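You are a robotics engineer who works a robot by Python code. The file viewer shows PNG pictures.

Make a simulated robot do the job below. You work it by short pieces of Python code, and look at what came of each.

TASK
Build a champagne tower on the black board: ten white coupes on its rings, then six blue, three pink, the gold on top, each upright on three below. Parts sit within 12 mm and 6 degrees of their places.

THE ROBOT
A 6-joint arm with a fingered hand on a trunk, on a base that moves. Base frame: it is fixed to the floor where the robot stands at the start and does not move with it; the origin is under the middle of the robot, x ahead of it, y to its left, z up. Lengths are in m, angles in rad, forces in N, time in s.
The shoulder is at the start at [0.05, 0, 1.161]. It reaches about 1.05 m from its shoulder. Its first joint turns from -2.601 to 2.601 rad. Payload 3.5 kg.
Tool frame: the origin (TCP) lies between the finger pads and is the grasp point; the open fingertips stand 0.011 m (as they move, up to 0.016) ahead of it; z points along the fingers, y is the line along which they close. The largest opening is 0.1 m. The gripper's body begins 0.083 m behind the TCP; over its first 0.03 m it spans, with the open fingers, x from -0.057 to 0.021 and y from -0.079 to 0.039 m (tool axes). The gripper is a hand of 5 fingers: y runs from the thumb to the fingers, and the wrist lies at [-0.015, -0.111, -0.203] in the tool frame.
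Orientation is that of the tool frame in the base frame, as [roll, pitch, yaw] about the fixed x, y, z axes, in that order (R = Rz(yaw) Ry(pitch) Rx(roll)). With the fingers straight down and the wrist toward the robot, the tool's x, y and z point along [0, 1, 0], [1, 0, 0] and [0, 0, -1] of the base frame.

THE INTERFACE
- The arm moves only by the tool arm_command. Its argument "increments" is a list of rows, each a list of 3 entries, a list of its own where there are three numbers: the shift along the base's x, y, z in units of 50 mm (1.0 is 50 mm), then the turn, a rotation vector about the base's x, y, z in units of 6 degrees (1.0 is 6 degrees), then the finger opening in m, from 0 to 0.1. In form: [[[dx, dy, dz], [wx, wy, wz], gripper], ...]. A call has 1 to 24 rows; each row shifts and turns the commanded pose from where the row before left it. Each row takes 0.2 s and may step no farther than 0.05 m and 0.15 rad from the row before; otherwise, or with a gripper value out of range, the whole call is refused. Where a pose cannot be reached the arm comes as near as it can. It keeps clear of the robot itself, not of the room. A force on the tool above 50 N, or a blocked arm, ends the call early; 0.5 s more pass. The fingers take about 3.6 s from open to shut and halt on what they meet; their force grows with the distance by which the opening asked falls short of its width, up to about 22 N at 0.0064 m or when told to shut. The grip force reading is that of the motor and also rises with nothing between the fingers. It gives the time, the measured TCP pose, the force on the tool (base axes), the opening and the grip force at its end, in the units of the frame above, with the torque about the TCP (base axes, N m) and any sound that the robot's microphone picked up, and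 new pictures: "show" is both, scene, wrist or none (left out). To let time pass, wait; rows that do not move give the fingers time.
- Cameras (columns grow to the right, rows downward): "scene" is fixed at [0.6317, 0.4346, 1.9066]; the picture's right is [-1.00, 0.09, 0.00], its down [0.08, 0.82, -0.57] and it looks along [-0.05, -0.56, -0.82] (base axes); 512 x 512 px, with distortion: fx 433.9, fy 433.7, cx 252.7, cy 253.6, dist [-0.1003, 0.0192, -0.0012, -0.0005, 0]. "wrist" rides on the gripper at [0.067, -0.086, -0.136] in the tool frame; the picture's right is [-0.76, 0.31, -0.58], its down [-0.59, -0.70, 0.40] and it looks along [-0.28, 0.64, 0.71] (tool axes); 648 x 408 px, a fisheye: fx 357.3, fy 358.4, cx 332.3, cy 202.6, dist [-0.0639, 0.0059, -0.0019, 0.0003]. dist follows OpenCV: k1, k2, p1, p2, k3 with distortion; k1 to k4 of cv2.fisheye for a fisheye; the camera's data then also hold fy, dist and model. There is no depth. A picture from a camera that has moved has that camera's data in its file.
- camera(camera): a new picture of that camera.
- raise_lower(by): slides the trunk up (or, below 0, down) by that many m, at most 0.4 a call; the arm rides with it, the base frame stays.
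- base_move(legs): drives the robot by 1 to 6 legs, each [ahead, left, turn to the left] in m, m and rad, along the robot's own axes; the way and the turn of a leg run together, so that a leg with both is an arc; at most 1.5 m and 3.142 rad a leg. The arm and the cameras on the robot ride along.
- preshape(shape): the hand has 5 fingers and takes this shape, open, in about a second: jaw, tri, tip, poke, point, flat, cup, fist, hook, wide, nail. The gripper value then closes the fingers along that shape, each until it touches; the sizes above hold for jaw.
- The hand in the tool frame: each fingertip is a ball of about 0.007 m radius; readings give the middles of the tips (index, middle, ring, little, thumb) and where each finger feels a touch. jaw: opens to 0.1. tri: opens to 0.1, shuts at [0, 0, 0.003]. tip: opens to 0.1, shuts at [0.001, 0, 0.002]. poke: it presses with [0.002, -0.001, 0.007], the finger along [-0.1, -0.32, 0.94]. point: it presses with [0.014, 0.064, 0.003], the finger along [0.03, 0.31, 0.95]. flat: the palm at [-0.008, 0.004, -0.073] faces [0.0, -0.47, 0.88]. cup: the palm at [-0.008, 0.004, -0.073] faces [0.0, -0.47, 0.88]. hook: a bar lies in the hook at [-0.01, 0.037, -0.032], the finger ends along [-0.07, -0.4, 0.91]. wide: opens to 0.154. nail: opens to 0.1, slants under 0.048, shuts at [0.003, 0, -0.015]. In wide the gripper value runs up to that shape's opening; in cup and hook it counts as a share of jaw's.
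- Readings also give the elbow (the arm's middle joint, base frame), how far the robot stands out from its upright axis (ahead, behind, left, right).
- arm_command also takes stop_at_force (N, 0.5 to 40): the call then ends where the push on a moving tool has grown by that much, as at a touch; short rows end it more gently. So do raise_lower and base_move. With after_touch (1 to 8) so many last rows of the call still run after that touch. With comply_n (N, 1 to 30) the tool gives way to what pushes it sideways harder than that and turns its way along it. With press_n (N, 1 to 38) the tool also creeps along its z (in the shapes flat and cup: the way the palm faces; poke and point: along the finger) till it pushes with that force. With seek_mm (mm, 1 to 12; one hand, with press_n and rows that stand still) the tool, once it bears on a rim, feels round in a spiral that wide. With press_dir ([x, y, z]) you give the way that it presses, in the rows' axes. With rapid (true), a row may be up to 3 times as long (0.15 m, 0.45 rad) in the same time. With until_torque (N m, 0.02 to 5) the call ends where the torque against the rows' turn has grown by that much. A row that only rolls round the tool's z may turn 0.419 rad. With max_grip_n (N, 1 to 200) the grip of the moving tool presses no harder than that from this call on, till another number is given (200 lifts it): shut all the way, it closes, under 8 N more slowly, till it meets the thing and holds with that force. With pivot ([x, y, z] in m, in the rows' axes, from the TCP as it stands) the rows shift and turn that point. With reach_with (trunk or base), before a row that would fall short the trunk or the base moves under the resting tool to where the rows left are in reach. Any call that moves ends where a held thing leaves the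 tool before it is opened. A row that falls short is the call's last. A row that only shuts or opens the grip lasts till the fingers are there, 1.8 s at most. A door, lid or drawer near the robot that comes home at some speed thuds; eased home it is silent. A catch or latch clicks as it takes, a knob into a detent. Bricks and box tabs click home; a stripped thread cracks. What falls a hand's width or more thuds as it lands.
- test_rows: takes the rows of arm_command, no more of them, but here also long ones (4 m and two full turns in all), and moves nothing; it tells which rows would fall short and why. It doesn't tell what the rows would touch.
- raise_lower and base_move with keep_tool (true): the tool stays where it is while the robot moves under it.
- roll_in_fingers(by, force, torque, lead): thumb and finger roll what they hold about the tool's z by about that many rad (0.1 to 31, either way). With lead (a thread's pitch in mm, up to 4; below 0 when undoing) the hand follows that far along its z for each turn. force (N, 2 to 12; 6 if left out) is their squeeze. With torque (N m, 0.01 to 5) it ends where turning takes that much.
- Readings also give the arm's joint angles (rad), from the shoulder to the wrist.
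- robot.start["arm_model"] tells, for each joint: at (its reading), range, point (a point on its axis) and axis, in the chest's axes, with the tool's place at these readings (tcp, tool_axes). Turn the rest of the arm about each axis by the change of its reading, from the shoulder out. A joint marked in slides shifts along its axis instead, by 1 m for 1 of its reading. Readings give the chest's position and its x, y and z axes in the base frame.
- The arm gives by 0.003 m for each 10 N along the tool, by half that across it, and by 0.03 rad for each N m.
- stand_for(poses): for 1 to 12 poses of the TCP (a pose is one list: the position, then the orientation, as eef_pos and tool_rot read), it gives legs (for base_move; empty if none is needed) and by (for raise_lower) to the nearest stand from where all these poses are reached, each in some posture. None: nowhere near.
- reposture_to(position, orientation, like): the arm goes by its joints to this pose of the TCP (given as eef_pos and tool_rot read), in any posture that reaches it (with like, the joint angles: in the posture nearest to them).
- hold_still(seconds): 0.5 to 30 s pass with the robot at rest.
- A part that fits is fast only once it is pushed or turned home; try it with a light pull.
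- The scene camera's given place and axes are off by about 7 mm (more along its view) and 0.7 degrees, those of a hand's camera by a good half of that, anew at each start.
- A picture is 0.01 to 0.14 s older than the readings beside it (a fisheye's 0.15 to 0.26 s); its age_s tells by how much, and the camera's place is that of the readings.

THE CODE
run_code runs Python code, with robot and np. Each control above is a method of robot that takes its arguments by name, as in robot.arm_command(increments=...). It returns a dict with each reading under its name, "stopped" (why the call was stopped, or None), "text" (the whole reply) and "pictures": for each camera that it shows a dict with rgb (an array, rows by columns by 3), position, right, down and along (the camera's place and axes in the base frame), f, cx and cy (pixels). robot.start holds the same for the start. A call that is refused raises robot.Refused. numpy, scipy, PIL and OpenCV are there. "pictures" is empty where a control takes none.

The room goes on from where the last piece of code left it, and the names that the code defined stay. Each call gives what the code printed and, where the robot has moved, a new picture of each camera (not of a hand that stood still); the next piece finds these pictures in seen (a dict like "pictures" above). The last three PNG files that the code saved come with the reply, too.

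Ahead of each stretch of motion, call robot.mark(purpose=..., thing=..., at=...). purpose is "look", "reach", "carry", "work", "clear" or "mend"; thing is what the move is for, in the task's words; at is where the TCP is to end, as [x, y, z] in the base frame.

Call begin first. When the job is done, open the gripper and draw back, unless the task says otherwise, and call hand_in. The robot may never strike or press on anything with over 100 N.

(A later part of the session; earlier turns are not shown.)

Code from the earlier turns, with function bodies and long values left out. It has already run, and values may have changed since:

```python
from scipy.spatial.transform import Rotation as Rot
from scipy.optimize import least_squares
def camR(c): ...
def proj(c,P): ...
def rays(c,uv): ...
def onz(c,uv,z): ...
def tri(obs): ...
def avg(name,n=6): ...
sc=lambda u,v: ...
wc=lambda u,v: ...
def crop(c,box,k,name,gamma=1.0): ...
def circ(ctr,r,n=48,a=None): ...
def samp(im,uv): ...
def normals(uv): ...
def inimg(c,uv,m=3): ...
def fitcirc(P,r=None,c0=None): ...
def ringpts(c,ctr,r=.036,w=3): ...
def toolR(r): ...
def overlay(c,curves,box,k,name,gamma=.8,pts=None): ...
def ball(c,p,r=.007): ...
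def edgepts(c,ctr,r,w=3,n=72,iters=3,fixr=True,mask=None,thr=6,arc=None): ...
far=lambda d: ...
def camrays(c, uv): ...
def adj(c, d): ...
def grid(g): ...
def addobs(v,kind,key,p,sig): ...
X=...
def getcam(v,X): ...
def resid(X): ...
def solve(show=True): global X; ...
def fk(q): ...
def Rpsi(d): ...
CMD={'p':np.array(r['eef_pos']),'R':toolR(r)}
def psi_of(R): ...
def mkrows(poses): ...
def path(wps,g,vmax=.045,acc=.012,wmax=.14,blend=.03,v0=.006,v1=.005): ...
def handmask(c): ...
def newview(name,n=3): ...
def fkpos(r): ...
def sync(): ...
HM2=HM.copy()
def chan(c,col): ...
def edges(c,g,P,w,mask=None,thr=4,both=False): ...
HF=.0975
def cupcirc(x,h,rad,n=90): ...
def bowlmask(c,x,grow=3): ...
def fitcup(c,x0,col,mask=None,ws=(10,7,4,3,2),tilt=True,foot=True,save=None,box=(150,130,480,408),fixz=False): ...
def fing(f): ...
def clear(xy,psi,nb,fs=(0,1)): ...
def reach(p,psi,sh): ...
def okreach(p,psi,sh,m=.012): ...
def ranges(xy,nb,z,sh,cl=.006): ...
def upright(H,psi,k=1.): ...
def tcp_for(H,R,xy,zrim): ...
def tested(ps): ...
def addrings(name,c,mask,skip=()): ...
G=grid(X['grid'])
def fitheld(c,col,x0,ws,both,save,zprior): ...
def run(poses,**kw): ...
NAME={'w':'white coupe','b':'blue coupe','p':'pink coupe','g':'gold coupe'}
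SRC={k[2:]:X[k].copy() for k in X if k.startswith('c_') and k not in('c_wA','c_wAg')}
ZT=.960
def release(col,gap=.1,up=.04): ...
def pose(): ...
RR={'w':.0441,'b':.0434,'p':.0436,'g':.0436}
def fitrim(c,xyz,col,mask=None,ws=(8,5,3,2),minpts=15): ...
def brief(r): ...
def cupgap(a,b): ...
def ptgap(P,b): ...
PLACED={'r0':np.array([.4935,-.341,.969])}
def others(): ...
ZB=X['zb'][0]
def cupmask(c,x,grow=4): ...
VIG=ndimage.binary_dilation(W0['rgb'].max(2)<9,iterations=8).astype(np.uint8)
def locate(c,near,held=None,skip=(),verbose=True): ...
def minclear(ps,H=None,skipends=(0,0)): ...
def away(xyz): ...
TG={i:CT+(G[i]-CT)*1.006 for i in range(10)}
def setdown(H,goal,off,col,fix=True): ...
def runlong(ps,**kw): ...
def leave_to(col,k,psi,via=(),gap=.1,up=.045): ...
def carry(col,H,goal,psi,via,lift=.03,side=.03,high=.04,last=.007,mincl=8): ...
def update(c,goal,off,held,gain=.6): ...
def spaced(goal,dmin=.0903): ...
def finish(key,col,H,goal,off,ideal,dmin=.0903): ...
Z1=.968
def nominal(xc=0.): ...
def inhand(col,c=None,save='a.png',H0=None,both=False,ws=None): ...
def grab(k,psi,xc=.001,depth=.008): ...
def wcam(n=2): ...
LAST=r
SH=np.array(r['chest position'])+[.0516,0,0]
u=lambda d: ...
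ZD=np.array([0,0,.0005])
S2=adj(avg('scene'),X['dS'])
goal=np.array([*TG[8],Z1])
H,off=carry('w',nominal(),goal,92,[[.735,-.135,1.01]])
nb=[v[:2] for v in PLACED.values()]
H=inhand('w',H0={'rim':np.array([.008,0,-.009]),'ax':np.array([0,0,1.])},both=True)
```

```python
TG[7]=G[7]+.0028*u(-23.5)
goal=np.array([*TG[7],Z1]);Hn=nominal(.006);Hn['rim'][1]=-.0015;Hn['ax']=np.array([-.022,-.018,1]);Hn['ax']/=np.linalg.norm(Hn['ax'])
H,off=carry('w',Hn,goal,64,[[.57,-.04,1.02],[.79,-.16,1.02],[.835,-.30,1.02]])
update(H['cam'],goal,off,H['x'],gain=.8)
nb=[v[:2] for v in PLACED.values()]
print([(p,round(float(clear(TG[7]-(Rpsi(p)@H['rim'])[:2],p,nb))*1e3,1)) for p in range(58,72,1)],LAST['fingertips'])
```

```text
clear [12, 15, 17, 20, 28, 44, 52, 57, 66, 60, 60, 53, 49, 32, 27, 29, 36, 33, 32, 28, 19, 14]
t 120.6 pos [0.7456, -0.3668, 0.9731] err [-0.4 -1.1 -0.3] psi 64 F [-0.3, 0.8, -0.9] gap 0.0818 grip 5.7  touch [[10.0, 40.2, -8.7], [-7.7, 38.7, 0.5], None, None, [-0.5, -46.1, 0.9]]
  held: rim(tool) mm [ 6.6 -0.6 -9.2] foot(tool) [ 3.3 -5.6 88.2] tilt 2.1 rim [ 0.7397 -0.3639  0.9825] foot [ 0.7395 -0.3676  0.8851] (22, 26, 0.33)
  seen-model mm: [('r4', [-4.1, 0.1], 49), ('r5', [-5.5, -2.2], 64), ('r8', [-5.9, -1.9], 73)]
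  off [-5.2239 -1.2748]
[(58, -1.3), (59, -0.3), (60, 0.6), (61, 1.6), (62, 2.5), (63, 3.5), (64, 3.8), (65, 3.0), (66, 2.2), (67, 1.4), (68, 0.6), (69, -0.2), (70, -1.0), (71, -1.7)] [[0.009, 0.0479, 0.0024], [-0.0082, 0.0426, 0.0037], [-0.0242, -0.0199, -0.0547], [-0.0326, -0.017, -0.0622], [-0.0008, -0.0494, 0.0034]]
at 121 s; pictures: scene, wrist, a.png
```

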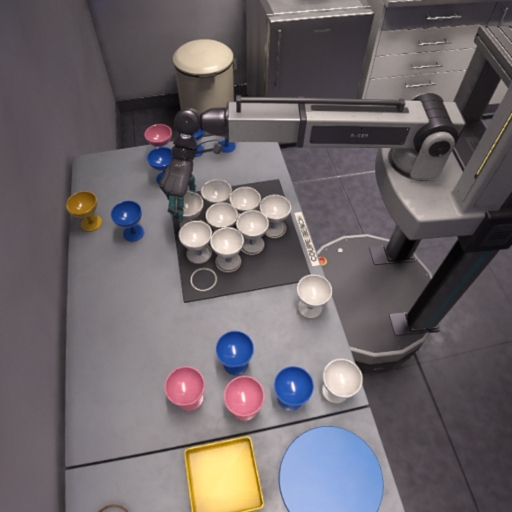

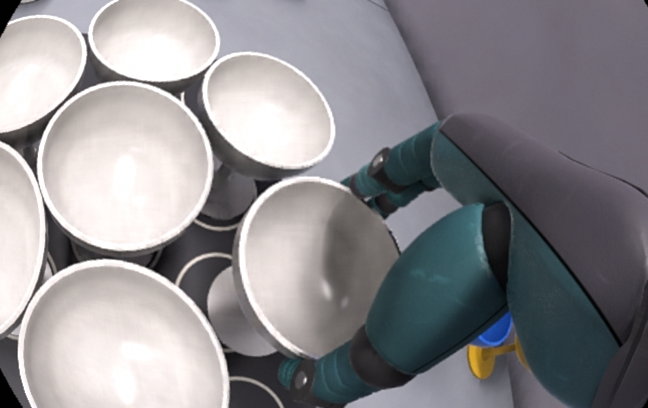

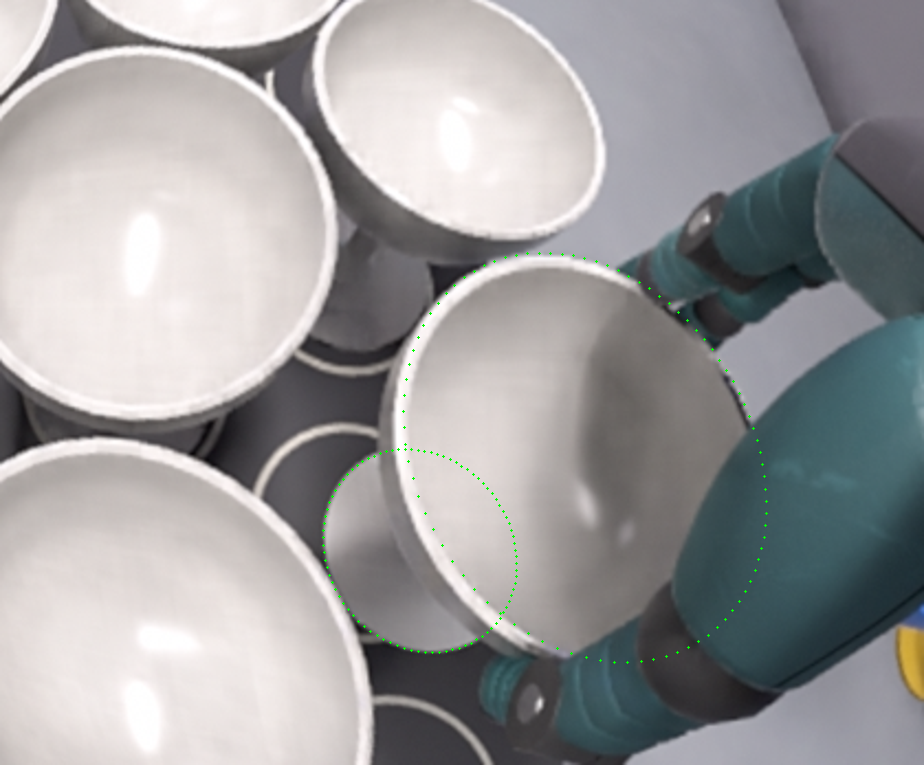

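```python
def inhand(col,c=None,save='a.png',H0=None,both=False,ws=None):
    c=wcam() if c is None else c;p,R=pose();rim,a=np.array(H0['rim']),H0['ax'];ws=ws or(5,3,2,2);t=LAST.get('touch')
    yc=.5*(t[0][1]+t[4][1])+.0008 if t and t[0] and t[4] else rim[1];zc=t[0][2]-.001 if t and t[0] else rim[2];rim[1]=yc
    x=np.r_[p+R@rim,np.cross([0,0,-1],R@a)[:2]];g=chan(c,col)
    om=HM2.copy()
    for b in others():
        if np.linalg.norm(b-x[:3])<.16 and b[2]>x[2]-.08: om|=bowlmask(c,np.r_[b,0,0],4)
    for w in ws:
        p1,n1,o1=edges(c,g,cupcirc(x,0,RR[col]),min(w,8),HM2);p2,n2,o2=edges(c,g,cupcirc(x,HF,.032),w,om|bowlmask(c,x,4),both=both);fs=max(.5,w/4)
        def e(y): return np.r_[((proj(c,cupcirc(y,0,RR[col]))-p1)*n1).sum(1)[o1],((proj(c,cupcirc(y,HF,.032))-p2)*n2).sum(1)[o2]]
        def f(y):
            u=e(y)/fs;tl=R.T@(y[:3]-p)
            return np.r_[np.sign(u)*np.sqrt(np.log1p(u*u))*.4,(tl[1]-yc)/.0009,(tl[2]-zc)/.0009,(y[3:]-np.cross([0,0,-1],R@a)[:2])/.04]
        x=least_squares(f,x,x_scale=[.001,.001,.001,.01,.01]).x
    if save: overlay(c,[cupcirc(x,0,RR[col]),cupcirc(x,HF,.032)],(60,60,480,408),2.2,save)
    ax=Rot.from_rotvec([x[3],x[4],0]).apply([0,0,-1]);q=(int(o1.sum()),int(o2.sum()),round(float(np.median(abs(e(x)))),2))
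    H={'rim':R.T@(x[:3]-p),'ax':R.T@ax,'x':x,'q':q,'footw':x[:3]+ax*HF,'tilt':np.degrees(np.hypot(x[3],x[4])),'cam':c};H['foot']=H['rim']+H['ax']*HF
    print('  held: rim(tool) mm',np.round(H['rim']*1e3,1),'foot(tool)',np.round(H['foot']*1e3,1),'tilt %.1f'%H['tilt'],'rim',x[:3],'foot',H['footw'],q);return H
cold=H['cam'];c=wcam(4);H=inhand('w',c,H0=Hn,ws=(9,6,4,3,2),save=None)
for cc in(cold,c):
  cv=[cupcirc(H['x'],0,.0441),cupcirc(H['x'],HF,.032)]
  for k in('r1','r2','r3','r4','r5','r8'):
    x,q=fitrim(cc,PLACED[k]+[*off,0],'w',HM2|VIG|cupmask(c,H['x'],5),ws=(4,3,2,2));print(k,np.round((x-PLACED[k])[:2]*1e3,1),q,end=' ');cv.append(circ(x,.0441,90))
  print()
cv+=[circ([*(G[i]+off),ZB],.0348,60) for i in(6,7,8,4)]
overlay(c,cv,(0,0,480,408),3,'a.png');print(pose(),LAST['tool_rot'],Rot.from_matrix(CMD['R']).as_euler('xyz'))
```

```text
held: rim(tool) mm [ 7.4 -3.2 -9.9] foot(tool) [ 3.4 -5.4 87.5] tilt 1.3 rim [ 0.7379 -0.366   0.9833] foot [ 0.7395 -0.3674  0.8858] (43, 25, 0.21)
r1 [-4.   0.3] (32, 0.22, -0.01) r2 [-3.7 -2.7] (47, 0.23, 0.12) r3 [-4.2  0.4] (37, 0.42, 0.21) r4 [-5.5 -0.7] (51, 0.45, 0.29) r5 [-5.4 -1.5] (58, 0.46, 0.43) r8 [-5.4 -1.4] (74, 0.36, 0.36) 
r1 [-4.   0.3] (32, 0.22, -0.01) r2 [-3.7 -2.7] (47, 0.23, 0.15) r3 [-4.2  0.4] (37, 0.42, 0.23) r4 [-5.5 -0.7] (52, 0.47, 0.35) r5 [-5.4 -1.5] (58, 0.47, 0.45) r8 [-5.4 -1.4] (74, 0.36, 0.36) 
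(array([ 0.7459, -0.3661,  0.9733]), array([[-0.8974,  0.4411, -0.0106],
       [ 0.4408,  0.8973,  0.023 ],
       [ 0.0196,  0.0159, -0.9997]])) [3.127, -0.018, 2.683] [ 3.1236 -0.022   2.688 ]
at 121 s; pictures: a.png
```

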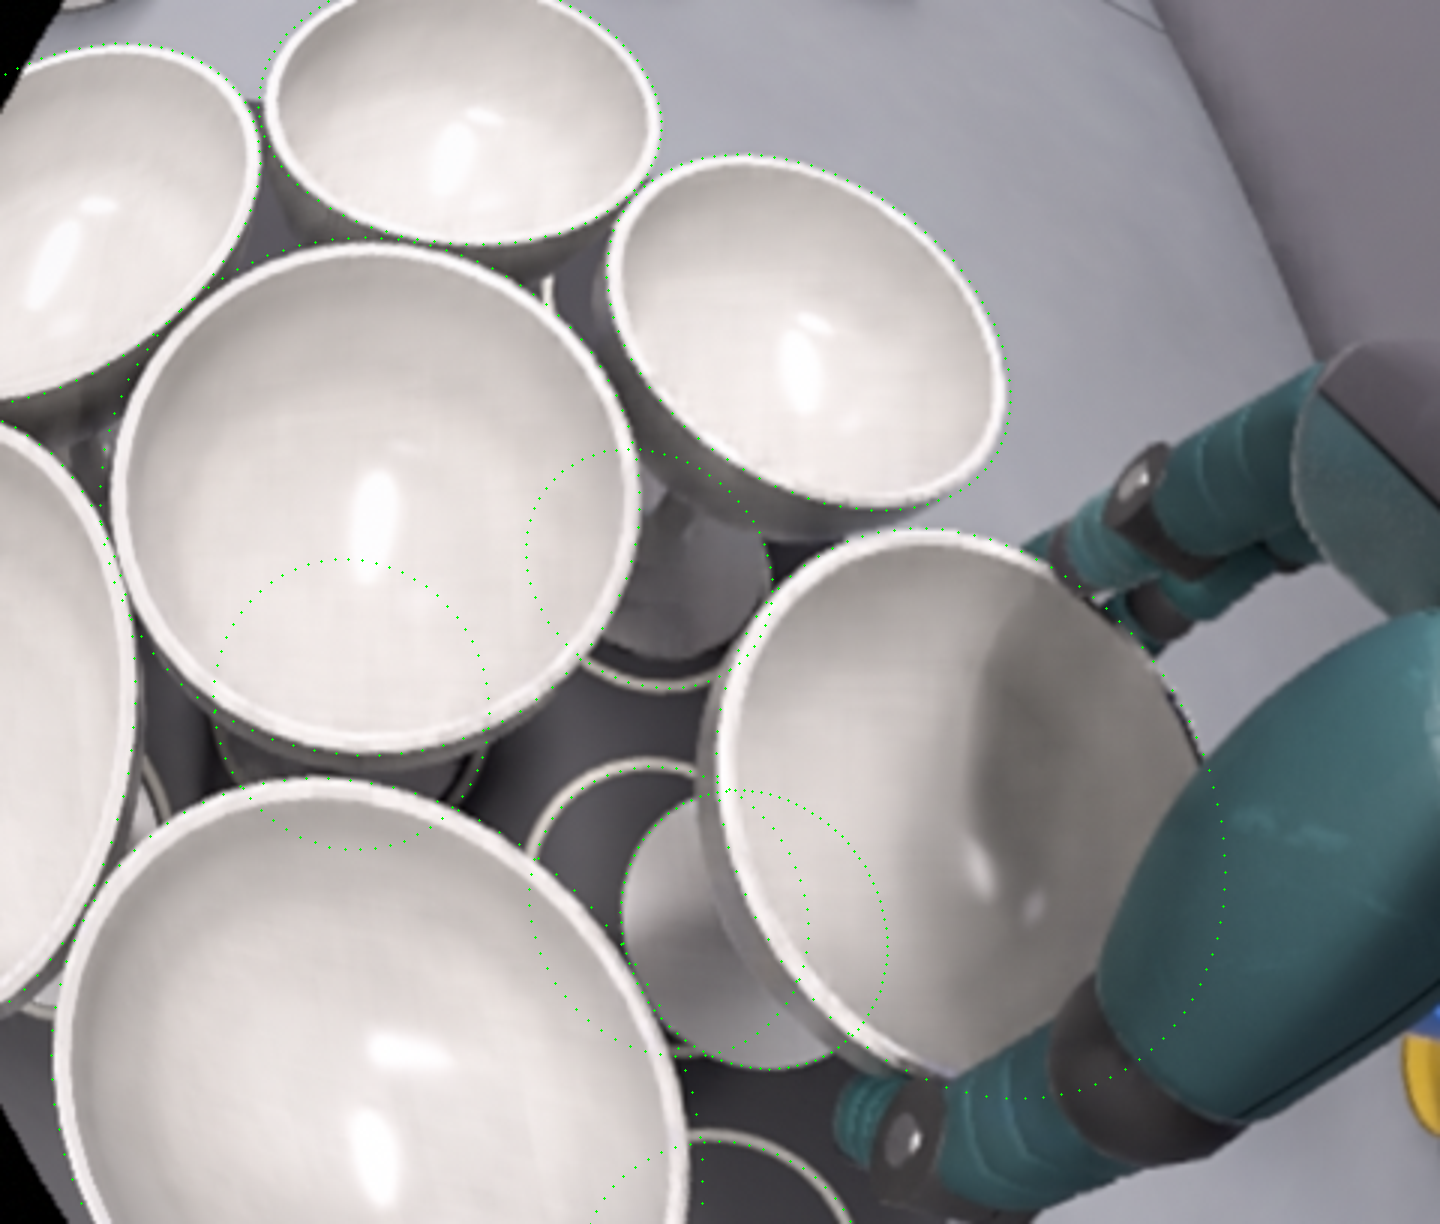

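```python
def colof(k): return {'r':'w'}.get(k[0],k[0])
def locate3(c,near,held=None,save=None,upd=0.,extra=()):
    base=HM2|VIG
    if held is not None: base=base|cupmask(c,held,5)
    ms={k:cupmask(c,v,3) for k,v in PLACED.items()};it=[];gs={}
    for k,v in PLACED.items():
        if np.linalg.norm(v[:2]-near[:2])>.185 or v[2]<near[2]-.14 or (v-c['position'])@c['along']<.05: continue
        m=base.copy()
        for k2,v2 in PLACED.items():
            if v2[2]>v[2]+.03: m|=ms[k2]
        col=colof(k);gs.setdefault(col,chan(c,col));uv=proj(c,circ(v,RR[col],90));vis=inimg(c,uv,6)&(samp(m.astype(float),uv)<.01)
        if vis.sum()>=20: it.append((k,v,col,m,vis,normals(uv)))
    if not it: return None
    best=(-1e9,None)
    for dx in np.arange(-.008,.0081,.001):
        for dy in np.arange(-.008,.0081,.001):
            for dz in(-.002,0,.002):
                sc_=0
                for k,v,col,m,vis,n in it:
                    uv=proj(c,circ(v+[dx,dy,dz],RR[col],90))[vis];sc_+=np.clip(samp(gs[col],uv-1.3*n[vis])-samp(gs[col],uv+1.3*n[vis]),-40,40).sum()
                if sc_>best[0]: best=(sc_,np.array([dx,dy,dz]))
    u=np.r_[best[1],np.zeros(2*len(it))]
    ctr=lambda u,i:it[i][1]+u[:3]+[u[3+2*i],u[4+2*i],0]
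    for w in(5,3,2):
        E=[edges(c,gs[a[2]],circ(ctr(u,i),RR[a[2]],90),w,a[3]) for i,a in enumerate(it)]
        def f(u):
            e=np.concatenate([((proj(c,circ(ctr(u,i),RR[a[2]],90))-E[i][0])*E[i][1]).sum(1)[E[i][2]] for i,a in enumerate(it)])/max(.5,w/4)
            return np.r_[np.sign(e)*np.sqrt(np.log1p(e*e))*.5,u[3:]/.001,u[2]/.002]
        u=least_squares(f,u,x_scale=.001).x
    print('  off3 mm',np.round(u[:3]*1e3,1),[(a[0],np.round(u[3+2*i:5+2*i]*1e3,1).tolist(),int(E[i][2].sum())) for i,a in enumerate(it)])
    if save: overlay(c,[circ(ctr(u,i),RR[a[2]],90) for i,a in enumerate(it)]+([] if held is None else [cupcirc(held,0,.0438),cupcirc(held,HF,.032)])+list(extra),(0,0,480,408),2.2,save)
    for i,a in enumerate(it):
        if E[i][2].sum()>35: a[1][:2]+=upd*u[3+2*i:5+2*i]
    return u[:3]
o3=locate3(c,goal,H['x'],upd=.8);off=o3[:2]
nb=[v[:2] for v in PLACED.values()]
cl=[(round(float(clear(TG[7]-(Rpsi(p)@H['rim'])[:2],p,nb))*1e3,1),p) for p in range(58,72,1)];print(cl);psi=max(cl)[1]
p,Rp=pose();R2=upright(H,psi);tg=goal+o3-R2@H['rim']+(CMD['p']-p)+np.r_[u(-23.5)*.004,.005]
robot.mark(purpose='carry',thing='white coupe',at=(goal-R2@H['rim']).tolist())
r=run(path([(tg,R2)],0.,vmax=.005,acc=.003,v0=.002,v1=.001))
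H=inhand('w',H0=H,save=None);o3=locate3(H['cam'],goal,H['x'],'a.png',upd=.5);print('to go',(goal+o3-H['x'][:3])*1e3)
```

```text
off3 mm [-4.7  0.9 -2.5] [('r2', [0.2, -0.9], 49), ('r1', [0.2, 0.3], 32), ('r4', [0.2, -0.1], 89), ('r5', [-0.3, 0.2], 67), ('r3', [-0.1, 0.1], 47), ('r8', [-0.2, 0.3], 89)]
[(0.9, 58), (1.8, 59), (2.7, 60), (3.6, 61), (4.5, 62), (4.6, 63), (3.7, 64), (2.8, 65), (1.9, 66), (1.0, 67), (0.1, 68), (-0.7, 69), (-1.6, 70), (-2.4, 71)]
t 121.7 pos [0.7394, -0.3636, 0.9589] err [-0.1 -1.7 -1.6] psi 63 F [0.0, -0.5, -0.8] gap 0.0818 grip 5.8  touch [[8.7, 39.8, -8.0], [-6.6, 39.3, 0.6], None, None, [-0.7, -46.1, -0.5]]
  held: rim(tool) mm [ 7.6 -3.  -9.2] foot(tool) [ 2.9 -4.5 88.2] tilt 0.5 rim [ 0.7316 -0.362   0.9694] foot [ 0.7324 -0.362   0.8719] (44, 12, 0.18)
  off3 mm [-0.7  0.7  0.2] [('r2', [0.2, 0.8], 50), ('r1', [-0.4, 0.8], 36), ('r4', [-0.1, -0.2], 90), ('r5', [0.8, 0.1], 61), ('r3', [-0.9, -0.3], 34), ('r8', [0.3, -1.2], 89)]
to go [ 0.3643  1.2244 -1.1463]
at 122 s; pictures: scene, wrist, a.png
```

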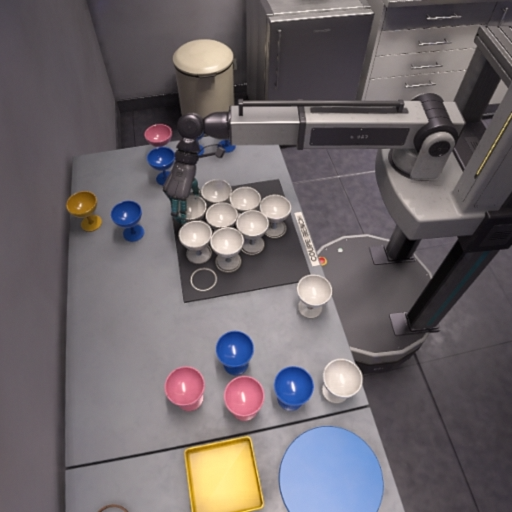

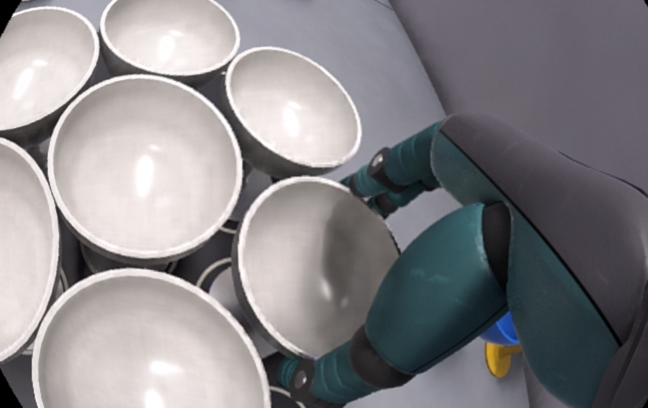

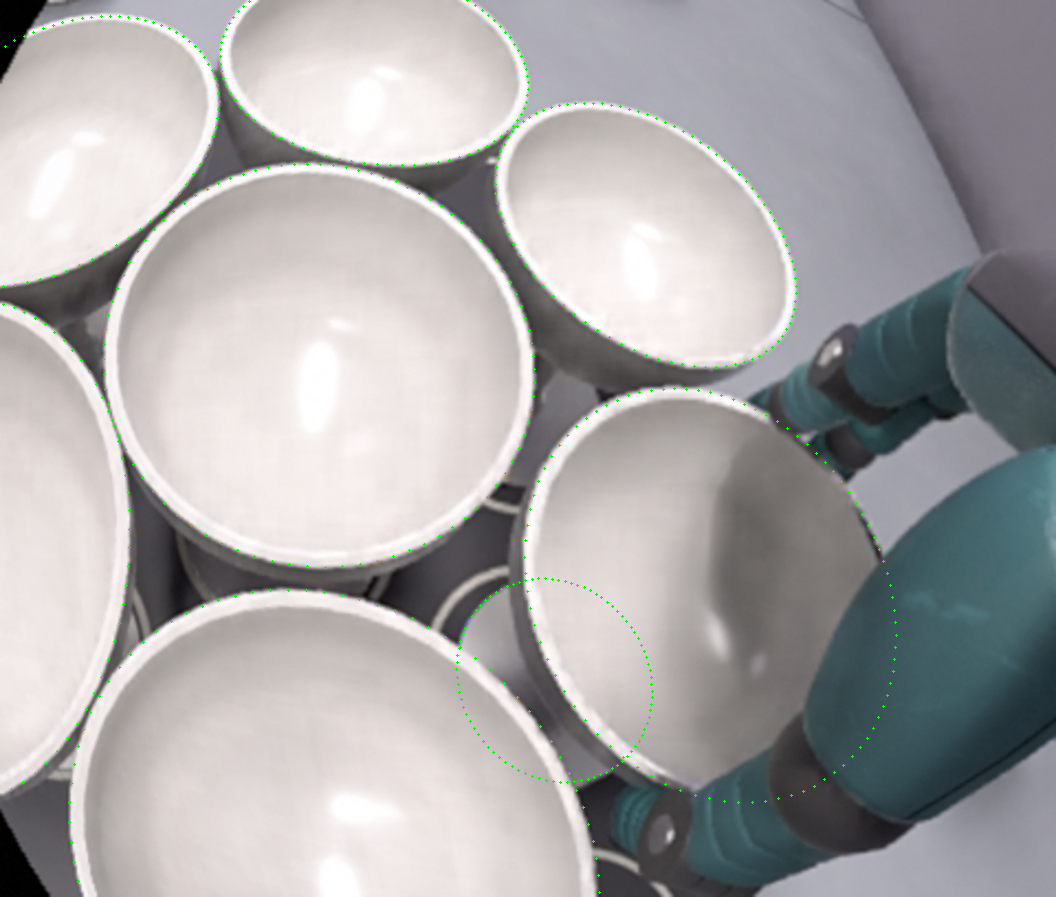

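```python
print(H['cam']['age_s'])
R2=CMD['R'];q=CMD['p']+[.0003,.0007,-.0018]
r=run([(q,R2,0.)]*4)
if r['mean force'][2]<.15:
    q=CMD['p']-[0,0,.0012];r=run([(q,R2,0.)]*4)
H=inhand('w',H0=H,save=None);o3=locate3(H['cam'],goal,H['x'],'a.png',upd=.5);xy=(H['x'][:3]-o3)[:2];print((xy-G[7])*1e3)
p,Rp=pose();print('finger room',clear((p-o3)[:2],psi_of(Rp),[v[:2] for v in PLACED.values()]))
```

```text
0.217
t 123.2 pos [0.739, -0.3617, 0.959] err [-0.8 -0.5  0.3] psi 63 F [0.16, -0.42, 0.64] gap 0.0817 grip 6.6  touch [[8.2, 39.5, -8.4], [-8.0, 38.9, 1.9], None, None, [-0.1, -46.2, -0.9]]
  held: rim(tool) mm [ 7.8 -3.1 -9.6] foot(tool) [ 4.2 -4.7 87.9] tilt 0.3 rim [ 0.7314 -0.3609  0.9686] foot [ 0.7313 -0.3604  0.8711] (44, 12, 0.19)
  off3 mm [-1.2 -0.5  1.4] [('r2', [-0.0, -0.5], 48), ('r1', [0.3, -0.1], 34), ('r4', [0.1, 0.1], 90), ('r5', [-0.3, -0.0], 59), ('r3', [-0.0, -0.0], 32), ('r8', [-0.1, 0.5], 90)]
[2.4641 0.0059]
finger room 0.0036326772268589352
at 123 s; pictures: scene, wrist, a.png
```

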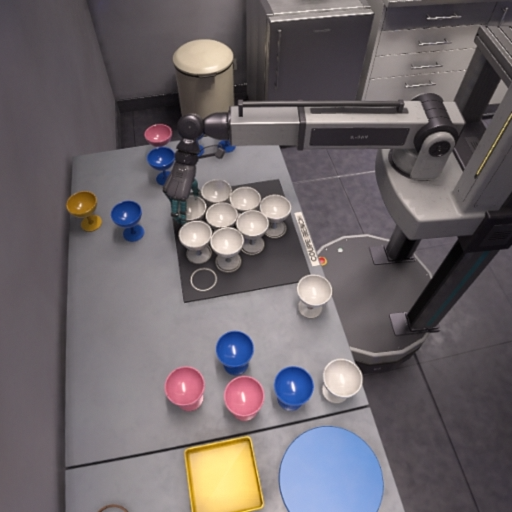

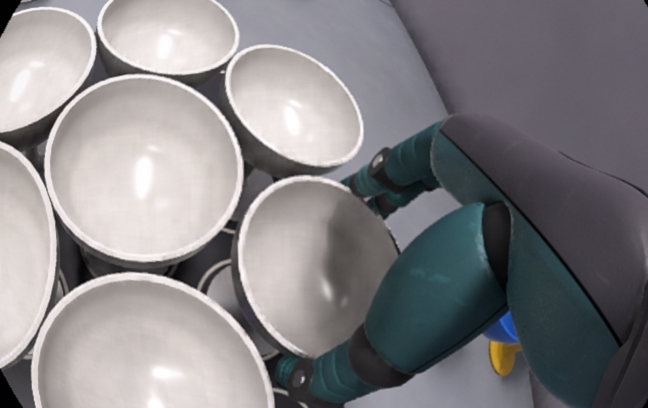

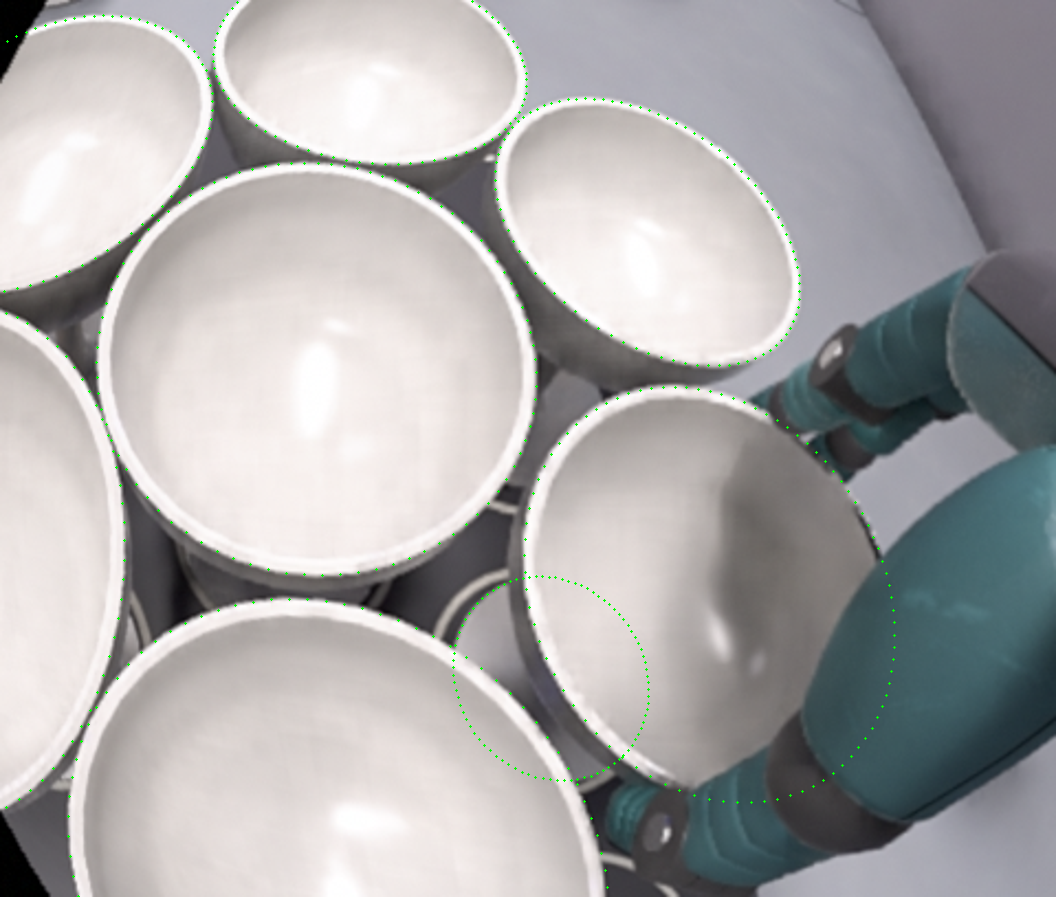

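```python
PLACED['r7']=np.r_[xy,Z1]
def leave_to(col,k,psi,via=(),gap=.1,up=.045,out=(0,0),mincl=12):
    p,R=CMD['p'].copy(),CMD['R'];R2=Rpsi(psi);h=np.array([*SRC[k],ZT+.032]);o=np.r_[out,0]+R[:,1]*H['rim'][1]*.8
    ps=path([(p+o+[0,0,.012],R),(p+o+[0,0,up],R)]+list(via)+[(h+[0,0,.02],R2),(h,R2)],lambda u:gap if u<.025 else .1,v0=.002,v1=.002,acc=.009,blend=.02)
    cl=minclear(ps);print('clear',cl);assert min(cl[3:])>=mincl
    tested(ps[:24])
    robot.mark(purpose='clear',thing=NAME[col],at=(p+[0,0,up]).tolist())
    r=run([(p,R,gap)]);assert r['finger_gap']>gap-.003 and not r.get('touch')
    robot.mark(purpose='reach',thing=NAME[k[0]],at=[*SRC[k],ZT-.008])
    return runlong(ps)
def carry(col,H,goal,psi,via,lift=.03,side=.03,high=.04,last=.007,mincl=8,dry=False,hov=.014):
    R=upright(H,psi);tg=goal-R@H['rim'];aw=away(goal);p,R0=CMD['p'].copy(),CMD['R']
    pts=[p+[0,0,lift]]+[np.array(v,float) for v in via]+[tg+aw*side+[0,0,high]];L=np.r_[0,np.cumsum(np.linalg.norm(np.diff(pts,axis=0),axis=1))];v=Rot.from_matrix(R@R0.T).as_rotvec()
    ps=path([(q,Rot.from_rotvec(v*l/L[-1]).as_matrix()@R0) for q,l in zip(pts,L)]+[(tg+aw*last+[0,0,hov],R)],0.,vmax=.042,acc=.008,v0=.002,v1=.001,blend=.022)
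    cl=minclear(ps,H);print('clear',cl);assert min(cl[:-2])>=12 and min(cl)>=mincl
    if dry: return ps
    robot.mark(purpose='carry',thing=NAME[col],at=tg.tolist())
    runlong(ps+ps[-1:]);H=inhand(col,H0=H,ws=(9,6,4,3,2),save=None);o3=locate3(H['cam'],goal,H['x'],'a.png',upd=.5);return H,o3
for k in('wL','wN'): print(k,ranges(SRC[k],[v for j,v in SRC.items() if k!=j],.952,SH))
leave_to('w','wN',42,out=u(-23.5)*.003)
grab('wN',42,xc=.002)
TG[6]=G[6]+[.0005,-.001];goal=np.array([*TG[6],Z1]);print([(p,round(float(clear(goal[:2],p,[v[:2] for v in PLACED.values()]))*1e3,1)) for p in range(20,55,5)])
H,o3=carry('w',nominal(.001),goal,33,[[.46,.03,1.085],[.70,-.385,1.095]],lift=.05,side=.035,high=.105)
```

```text
wL [[-42, -42], [118, 136]]
wN [[-36, -4], [28, 158]]
clear [4, 5, 11, 21, 24, 25, 25, 26, 28, 52, 67, 43, 38, 39, 41, 40, 40, 39, 30, 24]
t 124.9 pos [0.7388, -0.3609, 0.9583] err [-1.   0.3 -0.4] psi 63 F [0.18, -0.04, 0.7] gap 0.1 grip 0.0  
t 129.9 pos [0.4015, 0.1603, 0.9919] err [-1.1  2.4 -0.1] psi 42 F [-0.1, -0.3, -0.4] gap 0.1 grip 0.1  
wN seen at [0.4078 0.1577 0.96  ] diff mm [ 5.2 -0.2] (55, 0.45, -0.37)
t 133.2 pos [0.4089, 0.1562, 0.9517] err [-0.5  1.  -0.3] psi 42 F [0.05, 0.0, -0.15] gap 0.0848 grip 6.2  touch [[9.3, 40.7, -8.9], [-6.4, 40.5, 1.2], None, None, [0.9, -43.3, 1.1]]
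[(20, 8.7), (25, 14.0), (30, 19.1), (35, 18.5), (40, 13.7), (45, 8.9), (50, 4.3)]
clear [14, 13, 17, 30, 31, 32, 45, 40, 36, 36, 39, 53, 39, 32, 32, 33, 34, 35, 36, 28, 19, 21, 38, 37, 23, 15, 12]
Traceback (most recent call last):
  File "code37", line 24, in <module>
    H,o3=carry('w',nominal(.001),goal,33,[[.46,.03,1.085],[.70,-.385,1.095]],lift=.05,side=.035,high=.105)
         ~~~~~^^^^^^^^^^^^^^^^^^^^^^^^^^^^^^^^^^^^^^^^^^^^^^^^^^^^^^^^^^^^^^^^^^^^^^^^^^^^^^^^^^^^^^^^^^^^
  File "code37", line 19, in carry
    runlong(ps+ps[-1:]);H=inhand(col,H0=H,ws=(9,6,4,3,2),save=None);o3=locate3(H['cam'],goal,H['x'],'a.png',upd=.5);return H,o3
    ~~~~~~~^^^^^^^^^^^^
  File "code23", line 4, in runlong
    for i in range(0,len(ps),24): r=run(tested(ps[i:i+24]),**kw)
                                        ~~~~~~^^^^^^^^^^^^
  File "code15", line 7, in tested
    if not t.startswith('every row is in reach'): raise RuntimeError(t)
                                                  ^^^^^^^^^^^^^^^^^^^^^
RuntimeError: would fall short: row 10, 11 (row 10: joint 3 at its end (1 is at the shoulder); short by 0.011 m and 0.0 rad; another posture of the arm reaches the last pose; with reach_with the robot looks for a place from which the rows are in reach)
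fingertips at the last pose, as now bent (base frame): [[0.788, -0.432, 1.008], [0.795, -0.45, 1.006], [0.75, -0.497, 1.054], [0.755, -0.505, 1.063], [0.711, -0.493, 1.006]]
at 133 s; pictures: scene, wrist, b.png
```

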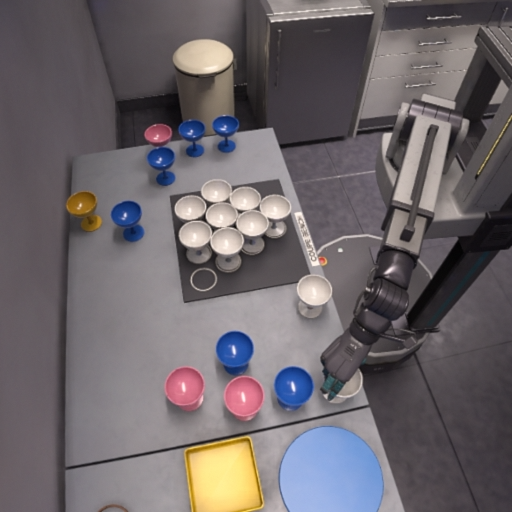

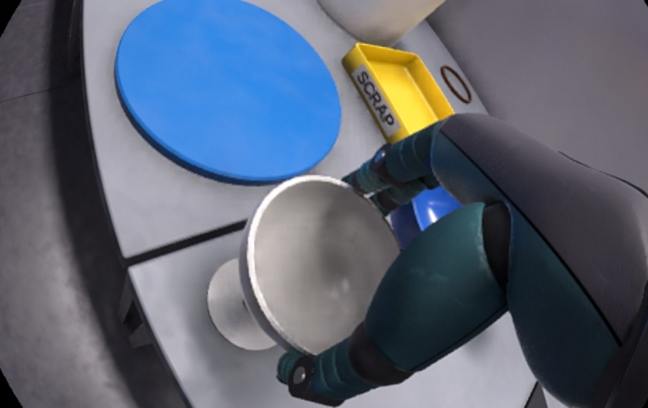

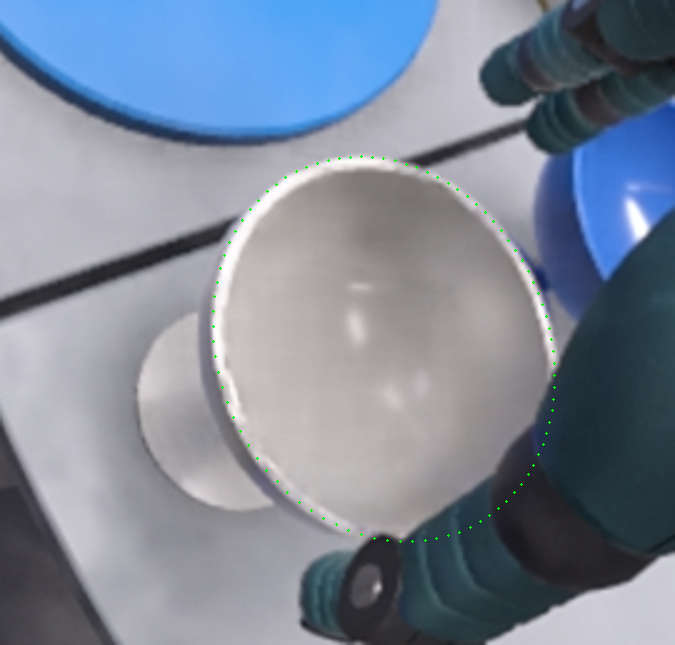

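```python
def gripped(col,xc=.002):
    best=None;c=wcam()
    import io,contextlib
    for x0 in(xc-.004,xc,xc+.004):
        with contextlib.redirect_stdout(io.StringIO()): h=inhand(col,c,H0={'rim':np.array([x0,0,-.009]),'ax':np.array([0,0,1.])},both=(col=='w'),save=None,ws=(7,5,3,2))
        sc_=(h['q'][0]+h['q'][1])/(.3+h['q'][2])
        if best is None or sc_>best[0]: best=(sc_,h)
    h=best[1];print('  gripped rim(tool)',np.round(h['rim']*1e3,1),'tilt %.1f'%h['tilt'],h['q']);assert abs(h['rim'][0])<.01 and h['tilt']<3
    a=np.array([-.028,-.015,1]);return {'rim':h['rim'],'ax':a/np.linalg.norm(a)}
Hn=gripped('w')
H,o3=carry('w',Hn,goal,33,[[.46,.04,1.04],[.66,-.10,1.095],[.755,-.39,1.095]],lift=.04,side=.035,high=.095)
```

```text
gripped rim(tool) [ 4.8 -1.3 -9.6] tilt 0.1 (43, 47, 0.16)
clear [14, 13, 16, 25, 36, 40, 38, 34, 38, 52, 55, 69, 63, 41, 38, 38, 38, 38, 38, 35, 20, 16, 34, 39, 23, 15, 12]
t 139.2 pos [0.7552, -0.4678, 1.0084] err [-0.6  1.7 -0. ] psi 33 F [-0.7, -0.4, -1.4] gap 0.0803 grip 5.6  touch [[8.8, 41.1, -7.2], [-6.7, 40.3, 1.0], None, None, [-0.9, -44.7, 0.3]]
t 140.1 pos [0.7473, -0.4573, 0.9704] err [-1.   2.2 -1.9] psi 33 F [-0.4, 0.4, -0.1] gap 0.0808 grip 6.1  touch [[8.7, 39.9, -7.5], [-6.9, 39.5, 0.8], None, None, [1.0, -44.1, 1.2]]
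  held: rim(tool) mm [ 5.1 -2.3 -8.9] foot(tool) [-0.7 -3.9 88.4] tilt 1.8 rim [ 0.7433 -0.4559  0.9806] foot [ 0.7447 -0.4587  0.8832] (41, 28, 0.19)
  off3 mm [-1.2  0.6 -1. ] [('r4', [0.2, 0.0], 63), ('r3', [-0.2, -0.1], 84), ('r8', [0.2, 0.5], 49), ('r7', [-0.2, -0.5], 87)]
at 140 s; pictures: scene, wrist, a.png
```

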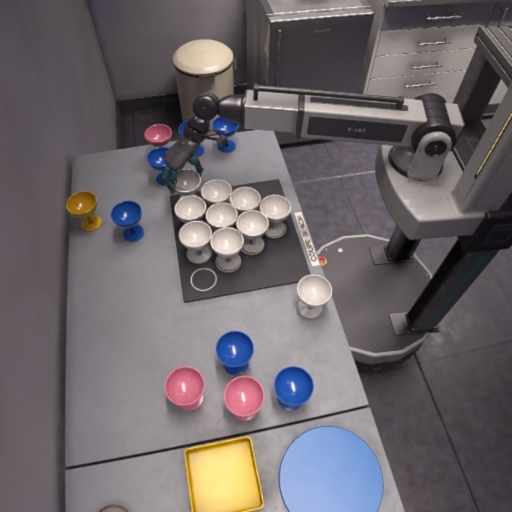

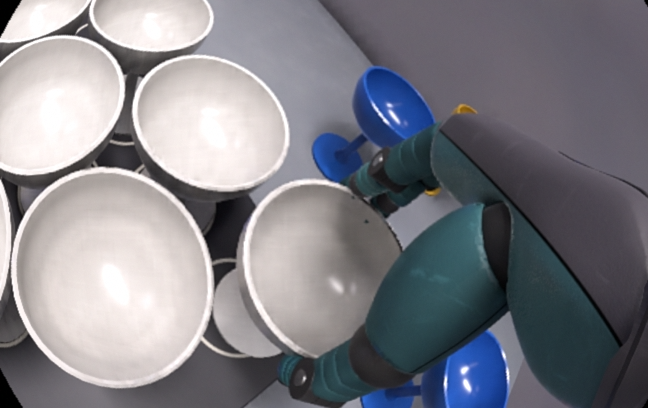

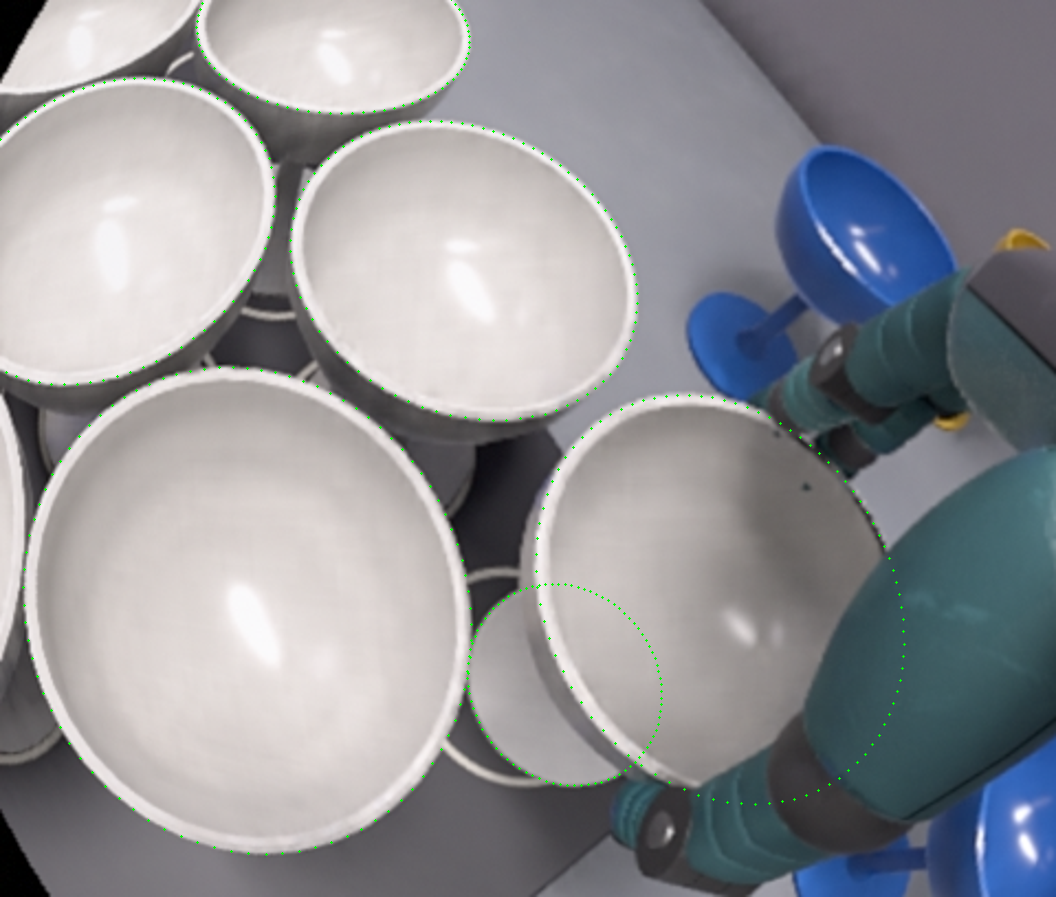

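```python
def finish(key,col,H,goal,o3,ideal,dmin=.0903,gain=.75):
    assert H['q'][0]>25 and H['q'][2]<.8 and H['tilt']<4
    if o3 is None: o3=np.zeros(3)
    g=spaced(goal,dmin);print('  goal shift mm',np.round((g-goal)*1e3,1))
    ok=setdown(H,g+[0,0,.4*o3[2]-.0002],o3[:2]*gain,col);H=inhand(col,H0=H,ws=(3,2,2),save=None);o=locate3(H['cam'],goal,H['x'],'a.png',upd=.5);o3=o3 if o is None else o
    xy=.3*H['footw'][:2]+.7*H['x'][:2]-o3[:2]
    print(key,'down',ok,'off place mm',np.round((xy-ideal)*1e3,1),'rim z %.4f'%(H['x'][2]-o3[2]),'neighbours',[(k,round(float(1e3*np.linalg.norm(v[:2]-xy)),1)) for k,v in PLACED.items() if np.linalg.norm(v[:2]-xy)<.1 and v[2]>goal[2]-.12])
    PLACED[key]=np.r_[xy,goal[2]];assert ok;return H
H=finish('r6','w',H,goal,o3,G[6])
print([(p,np.round(reach([*SRC['wL'],.952],p,SH),3).tolist()) for p in range(-50,-30,3)])
```

```text
goal shift mm [0. 0. 0.]
t 142.0 pos [0.7437, -0.4538, 0.9597] err [-0.7 -0.2  1.1] psi 33 F [0.26, 0.04, 0.55] gap 0.0802 grip 6.1  touch [[7.6, 40.6, -7.1], [-8.2, 40.8, 0.7], None, None, [0.9, -43.8, 0.0]]
  extra steps 0
  held: rim(tool) mm [ 5.8 -1.5 -8.9] foot(tool) [-0.4 -3.5 88.4] tilt 0.2 rim [ 0.74   -0.4502  0.9682] foot [ 0.74   -0.4506  0.8707] (41, 16, 0.19)
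  off3 mm [-0.2 -0.1  1. ] [('r4', [0.0, 0.0], 66), ('r3', [-0.2, -0.0], 77), ('r8', [0.2, 0.3], 45), ('r7', [-0.1, -0.3], 85)]
r6 down True off place mm [ 0.3 -0.4] rim z 0.9672 neighbours [('r3', 90.3), ('r7', 89.8)]
[(-50, [0.509, 100.156]), (-47, [0.503, 98.461]), (-44, [0.498, 96.731]), (-41, [0.492, 94.968]), (-38, [0.486, 93.174]), (-35, [0.48, 91.351]), (-32, [0.474, 89.501])]
at 142 s; pictures: scene, wrist, a.png
```

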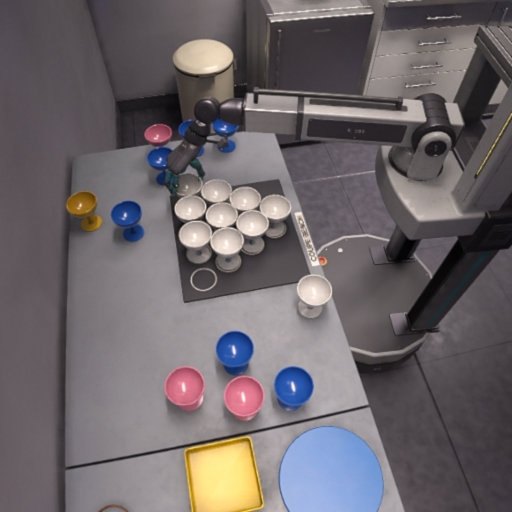

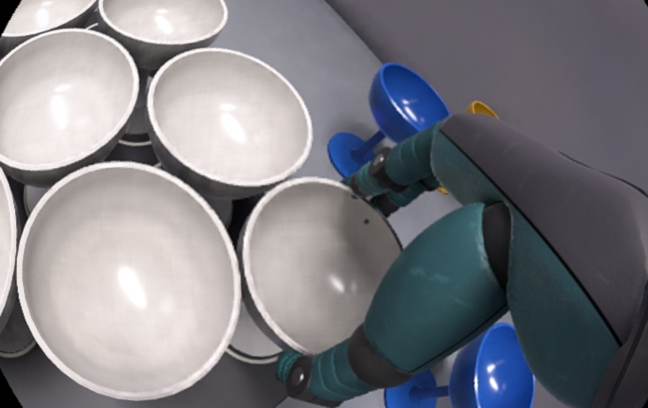

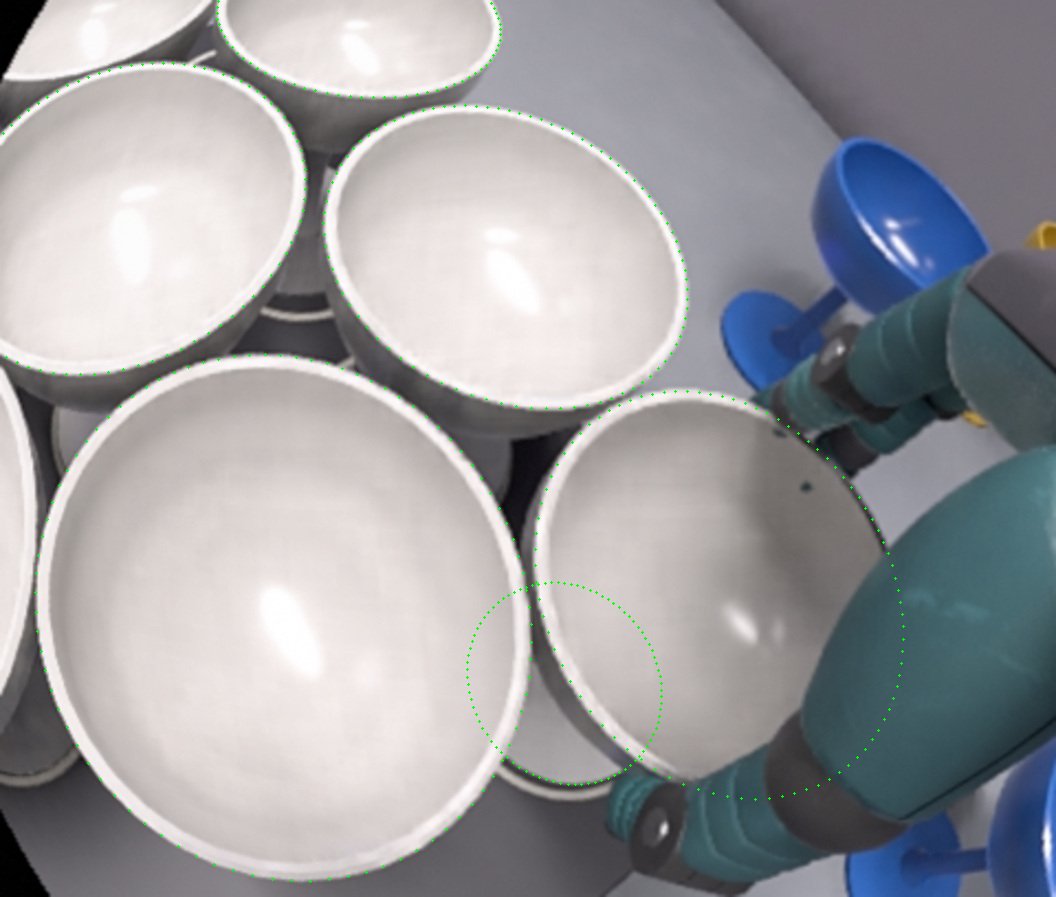

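```python
def chkreach(ps):
    for p,R,g in ps:
        w=p+R@[-.0148,-.111,-.203]-SH;d=np.linalg.norm(w);a=np.degrees(np.arccos(w/d@R@[0,.6,.8]));assert .484<d<.808 and 15<a<112,(p,d,a)
def runlong(ps,**kw):
    chkreach(ps)
    for i in range(0,len(ps),24): r=run(tested(ps[i:i+24]),**kw);assert not r['stopped']
    return r
leave_to('w','wL',-47,via=[([.62,-.19,1.022],Rpsi(-35))])
grab('wL',-47,xc=.002);Hn=gripped('w')
goal=spaced([*TG[9],Z1],.091);print((goal[:2]-G[9])*1e3)
H,o3=carry('w',Hn,goal,-20,[[.62,-.085,1.0]])
off=locate(H['cam'],goal,H['x'])
p,n,o=edges(H['cam'],chan(H['cam'],'w'),circ([*G[9],ZB],.0365,90),4,HM2|cupmask(H['cam'],H['x'],3),thr=15);print(o.sum())
```

```text
clear [5, 5, 11, 23, 26, 28, 30, 32, 34, 37, 39, 41, 41, 40, 45, 43, 42, 38, 29, 24]
t 143.7 pos [0.7436, -0.4538, 0.9596] err [-0.8 -0.2  1. ] psi 33 F [0.27, 0.1, 0.02] gap 0.1001 grip 0.1  
t 148.7 pos [0.4283, -0.073, 0.9918] err [ 0.5 -1.5 -0.2] psi -47 F [0.2, 0.0, -0.3] gap 0.1001 grip 0.1  
wL seen at [ 0.4301 -0.0714  0.96  ] diff mm [2.3 0. ] (61, 0.22, -0.14)
t 151.9 pos [0.4272, -0.0725, 0.954] err [-1.  -0.5  2. ] psi -47 F [0.13, -0.04, 0.01] gap 0.085 grip 5.7  touch [[7.0, 42.0, -7.1], [-7.8, 40.8, 1.5], None, None, [-0.8, -43.8, 2.7]]
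  gripped rim(tool) [ 3.  -1.  -7.8] tilt 0.4 (47, 48, 0.12)
[-0.1016  5.0134]
clear [99, 99, 99, 99, 99, 81, 71, 69, 52, 44, 41, 28, 17, 13]
t 155.3 pos [0.7128, -0.1753, 0.9736] err [-0.3 -2.3 -0.5] psi -20 F [-0.7, 0.6, -0.1] gap 0.0857 grip 6.0  touch [[6.6, 42.0, -6.3], [-8.4, 39.5, 2.0], None, None, [-1.1, -45.0, 3.3]]
  held: rim(tool) mm [ 3.1 -1.8 -7.6] foot(tool) [ 1.8 -1.6 89.9] tilt 1.1 rim [ 0.7122 -0.1704  0.9816] foot [ 0.7139 -0.1696  0.8841] (43, 44, 0.17)
  seen-model mm: []
14
at 155 s; pictures: scene, wrist, b.png
```

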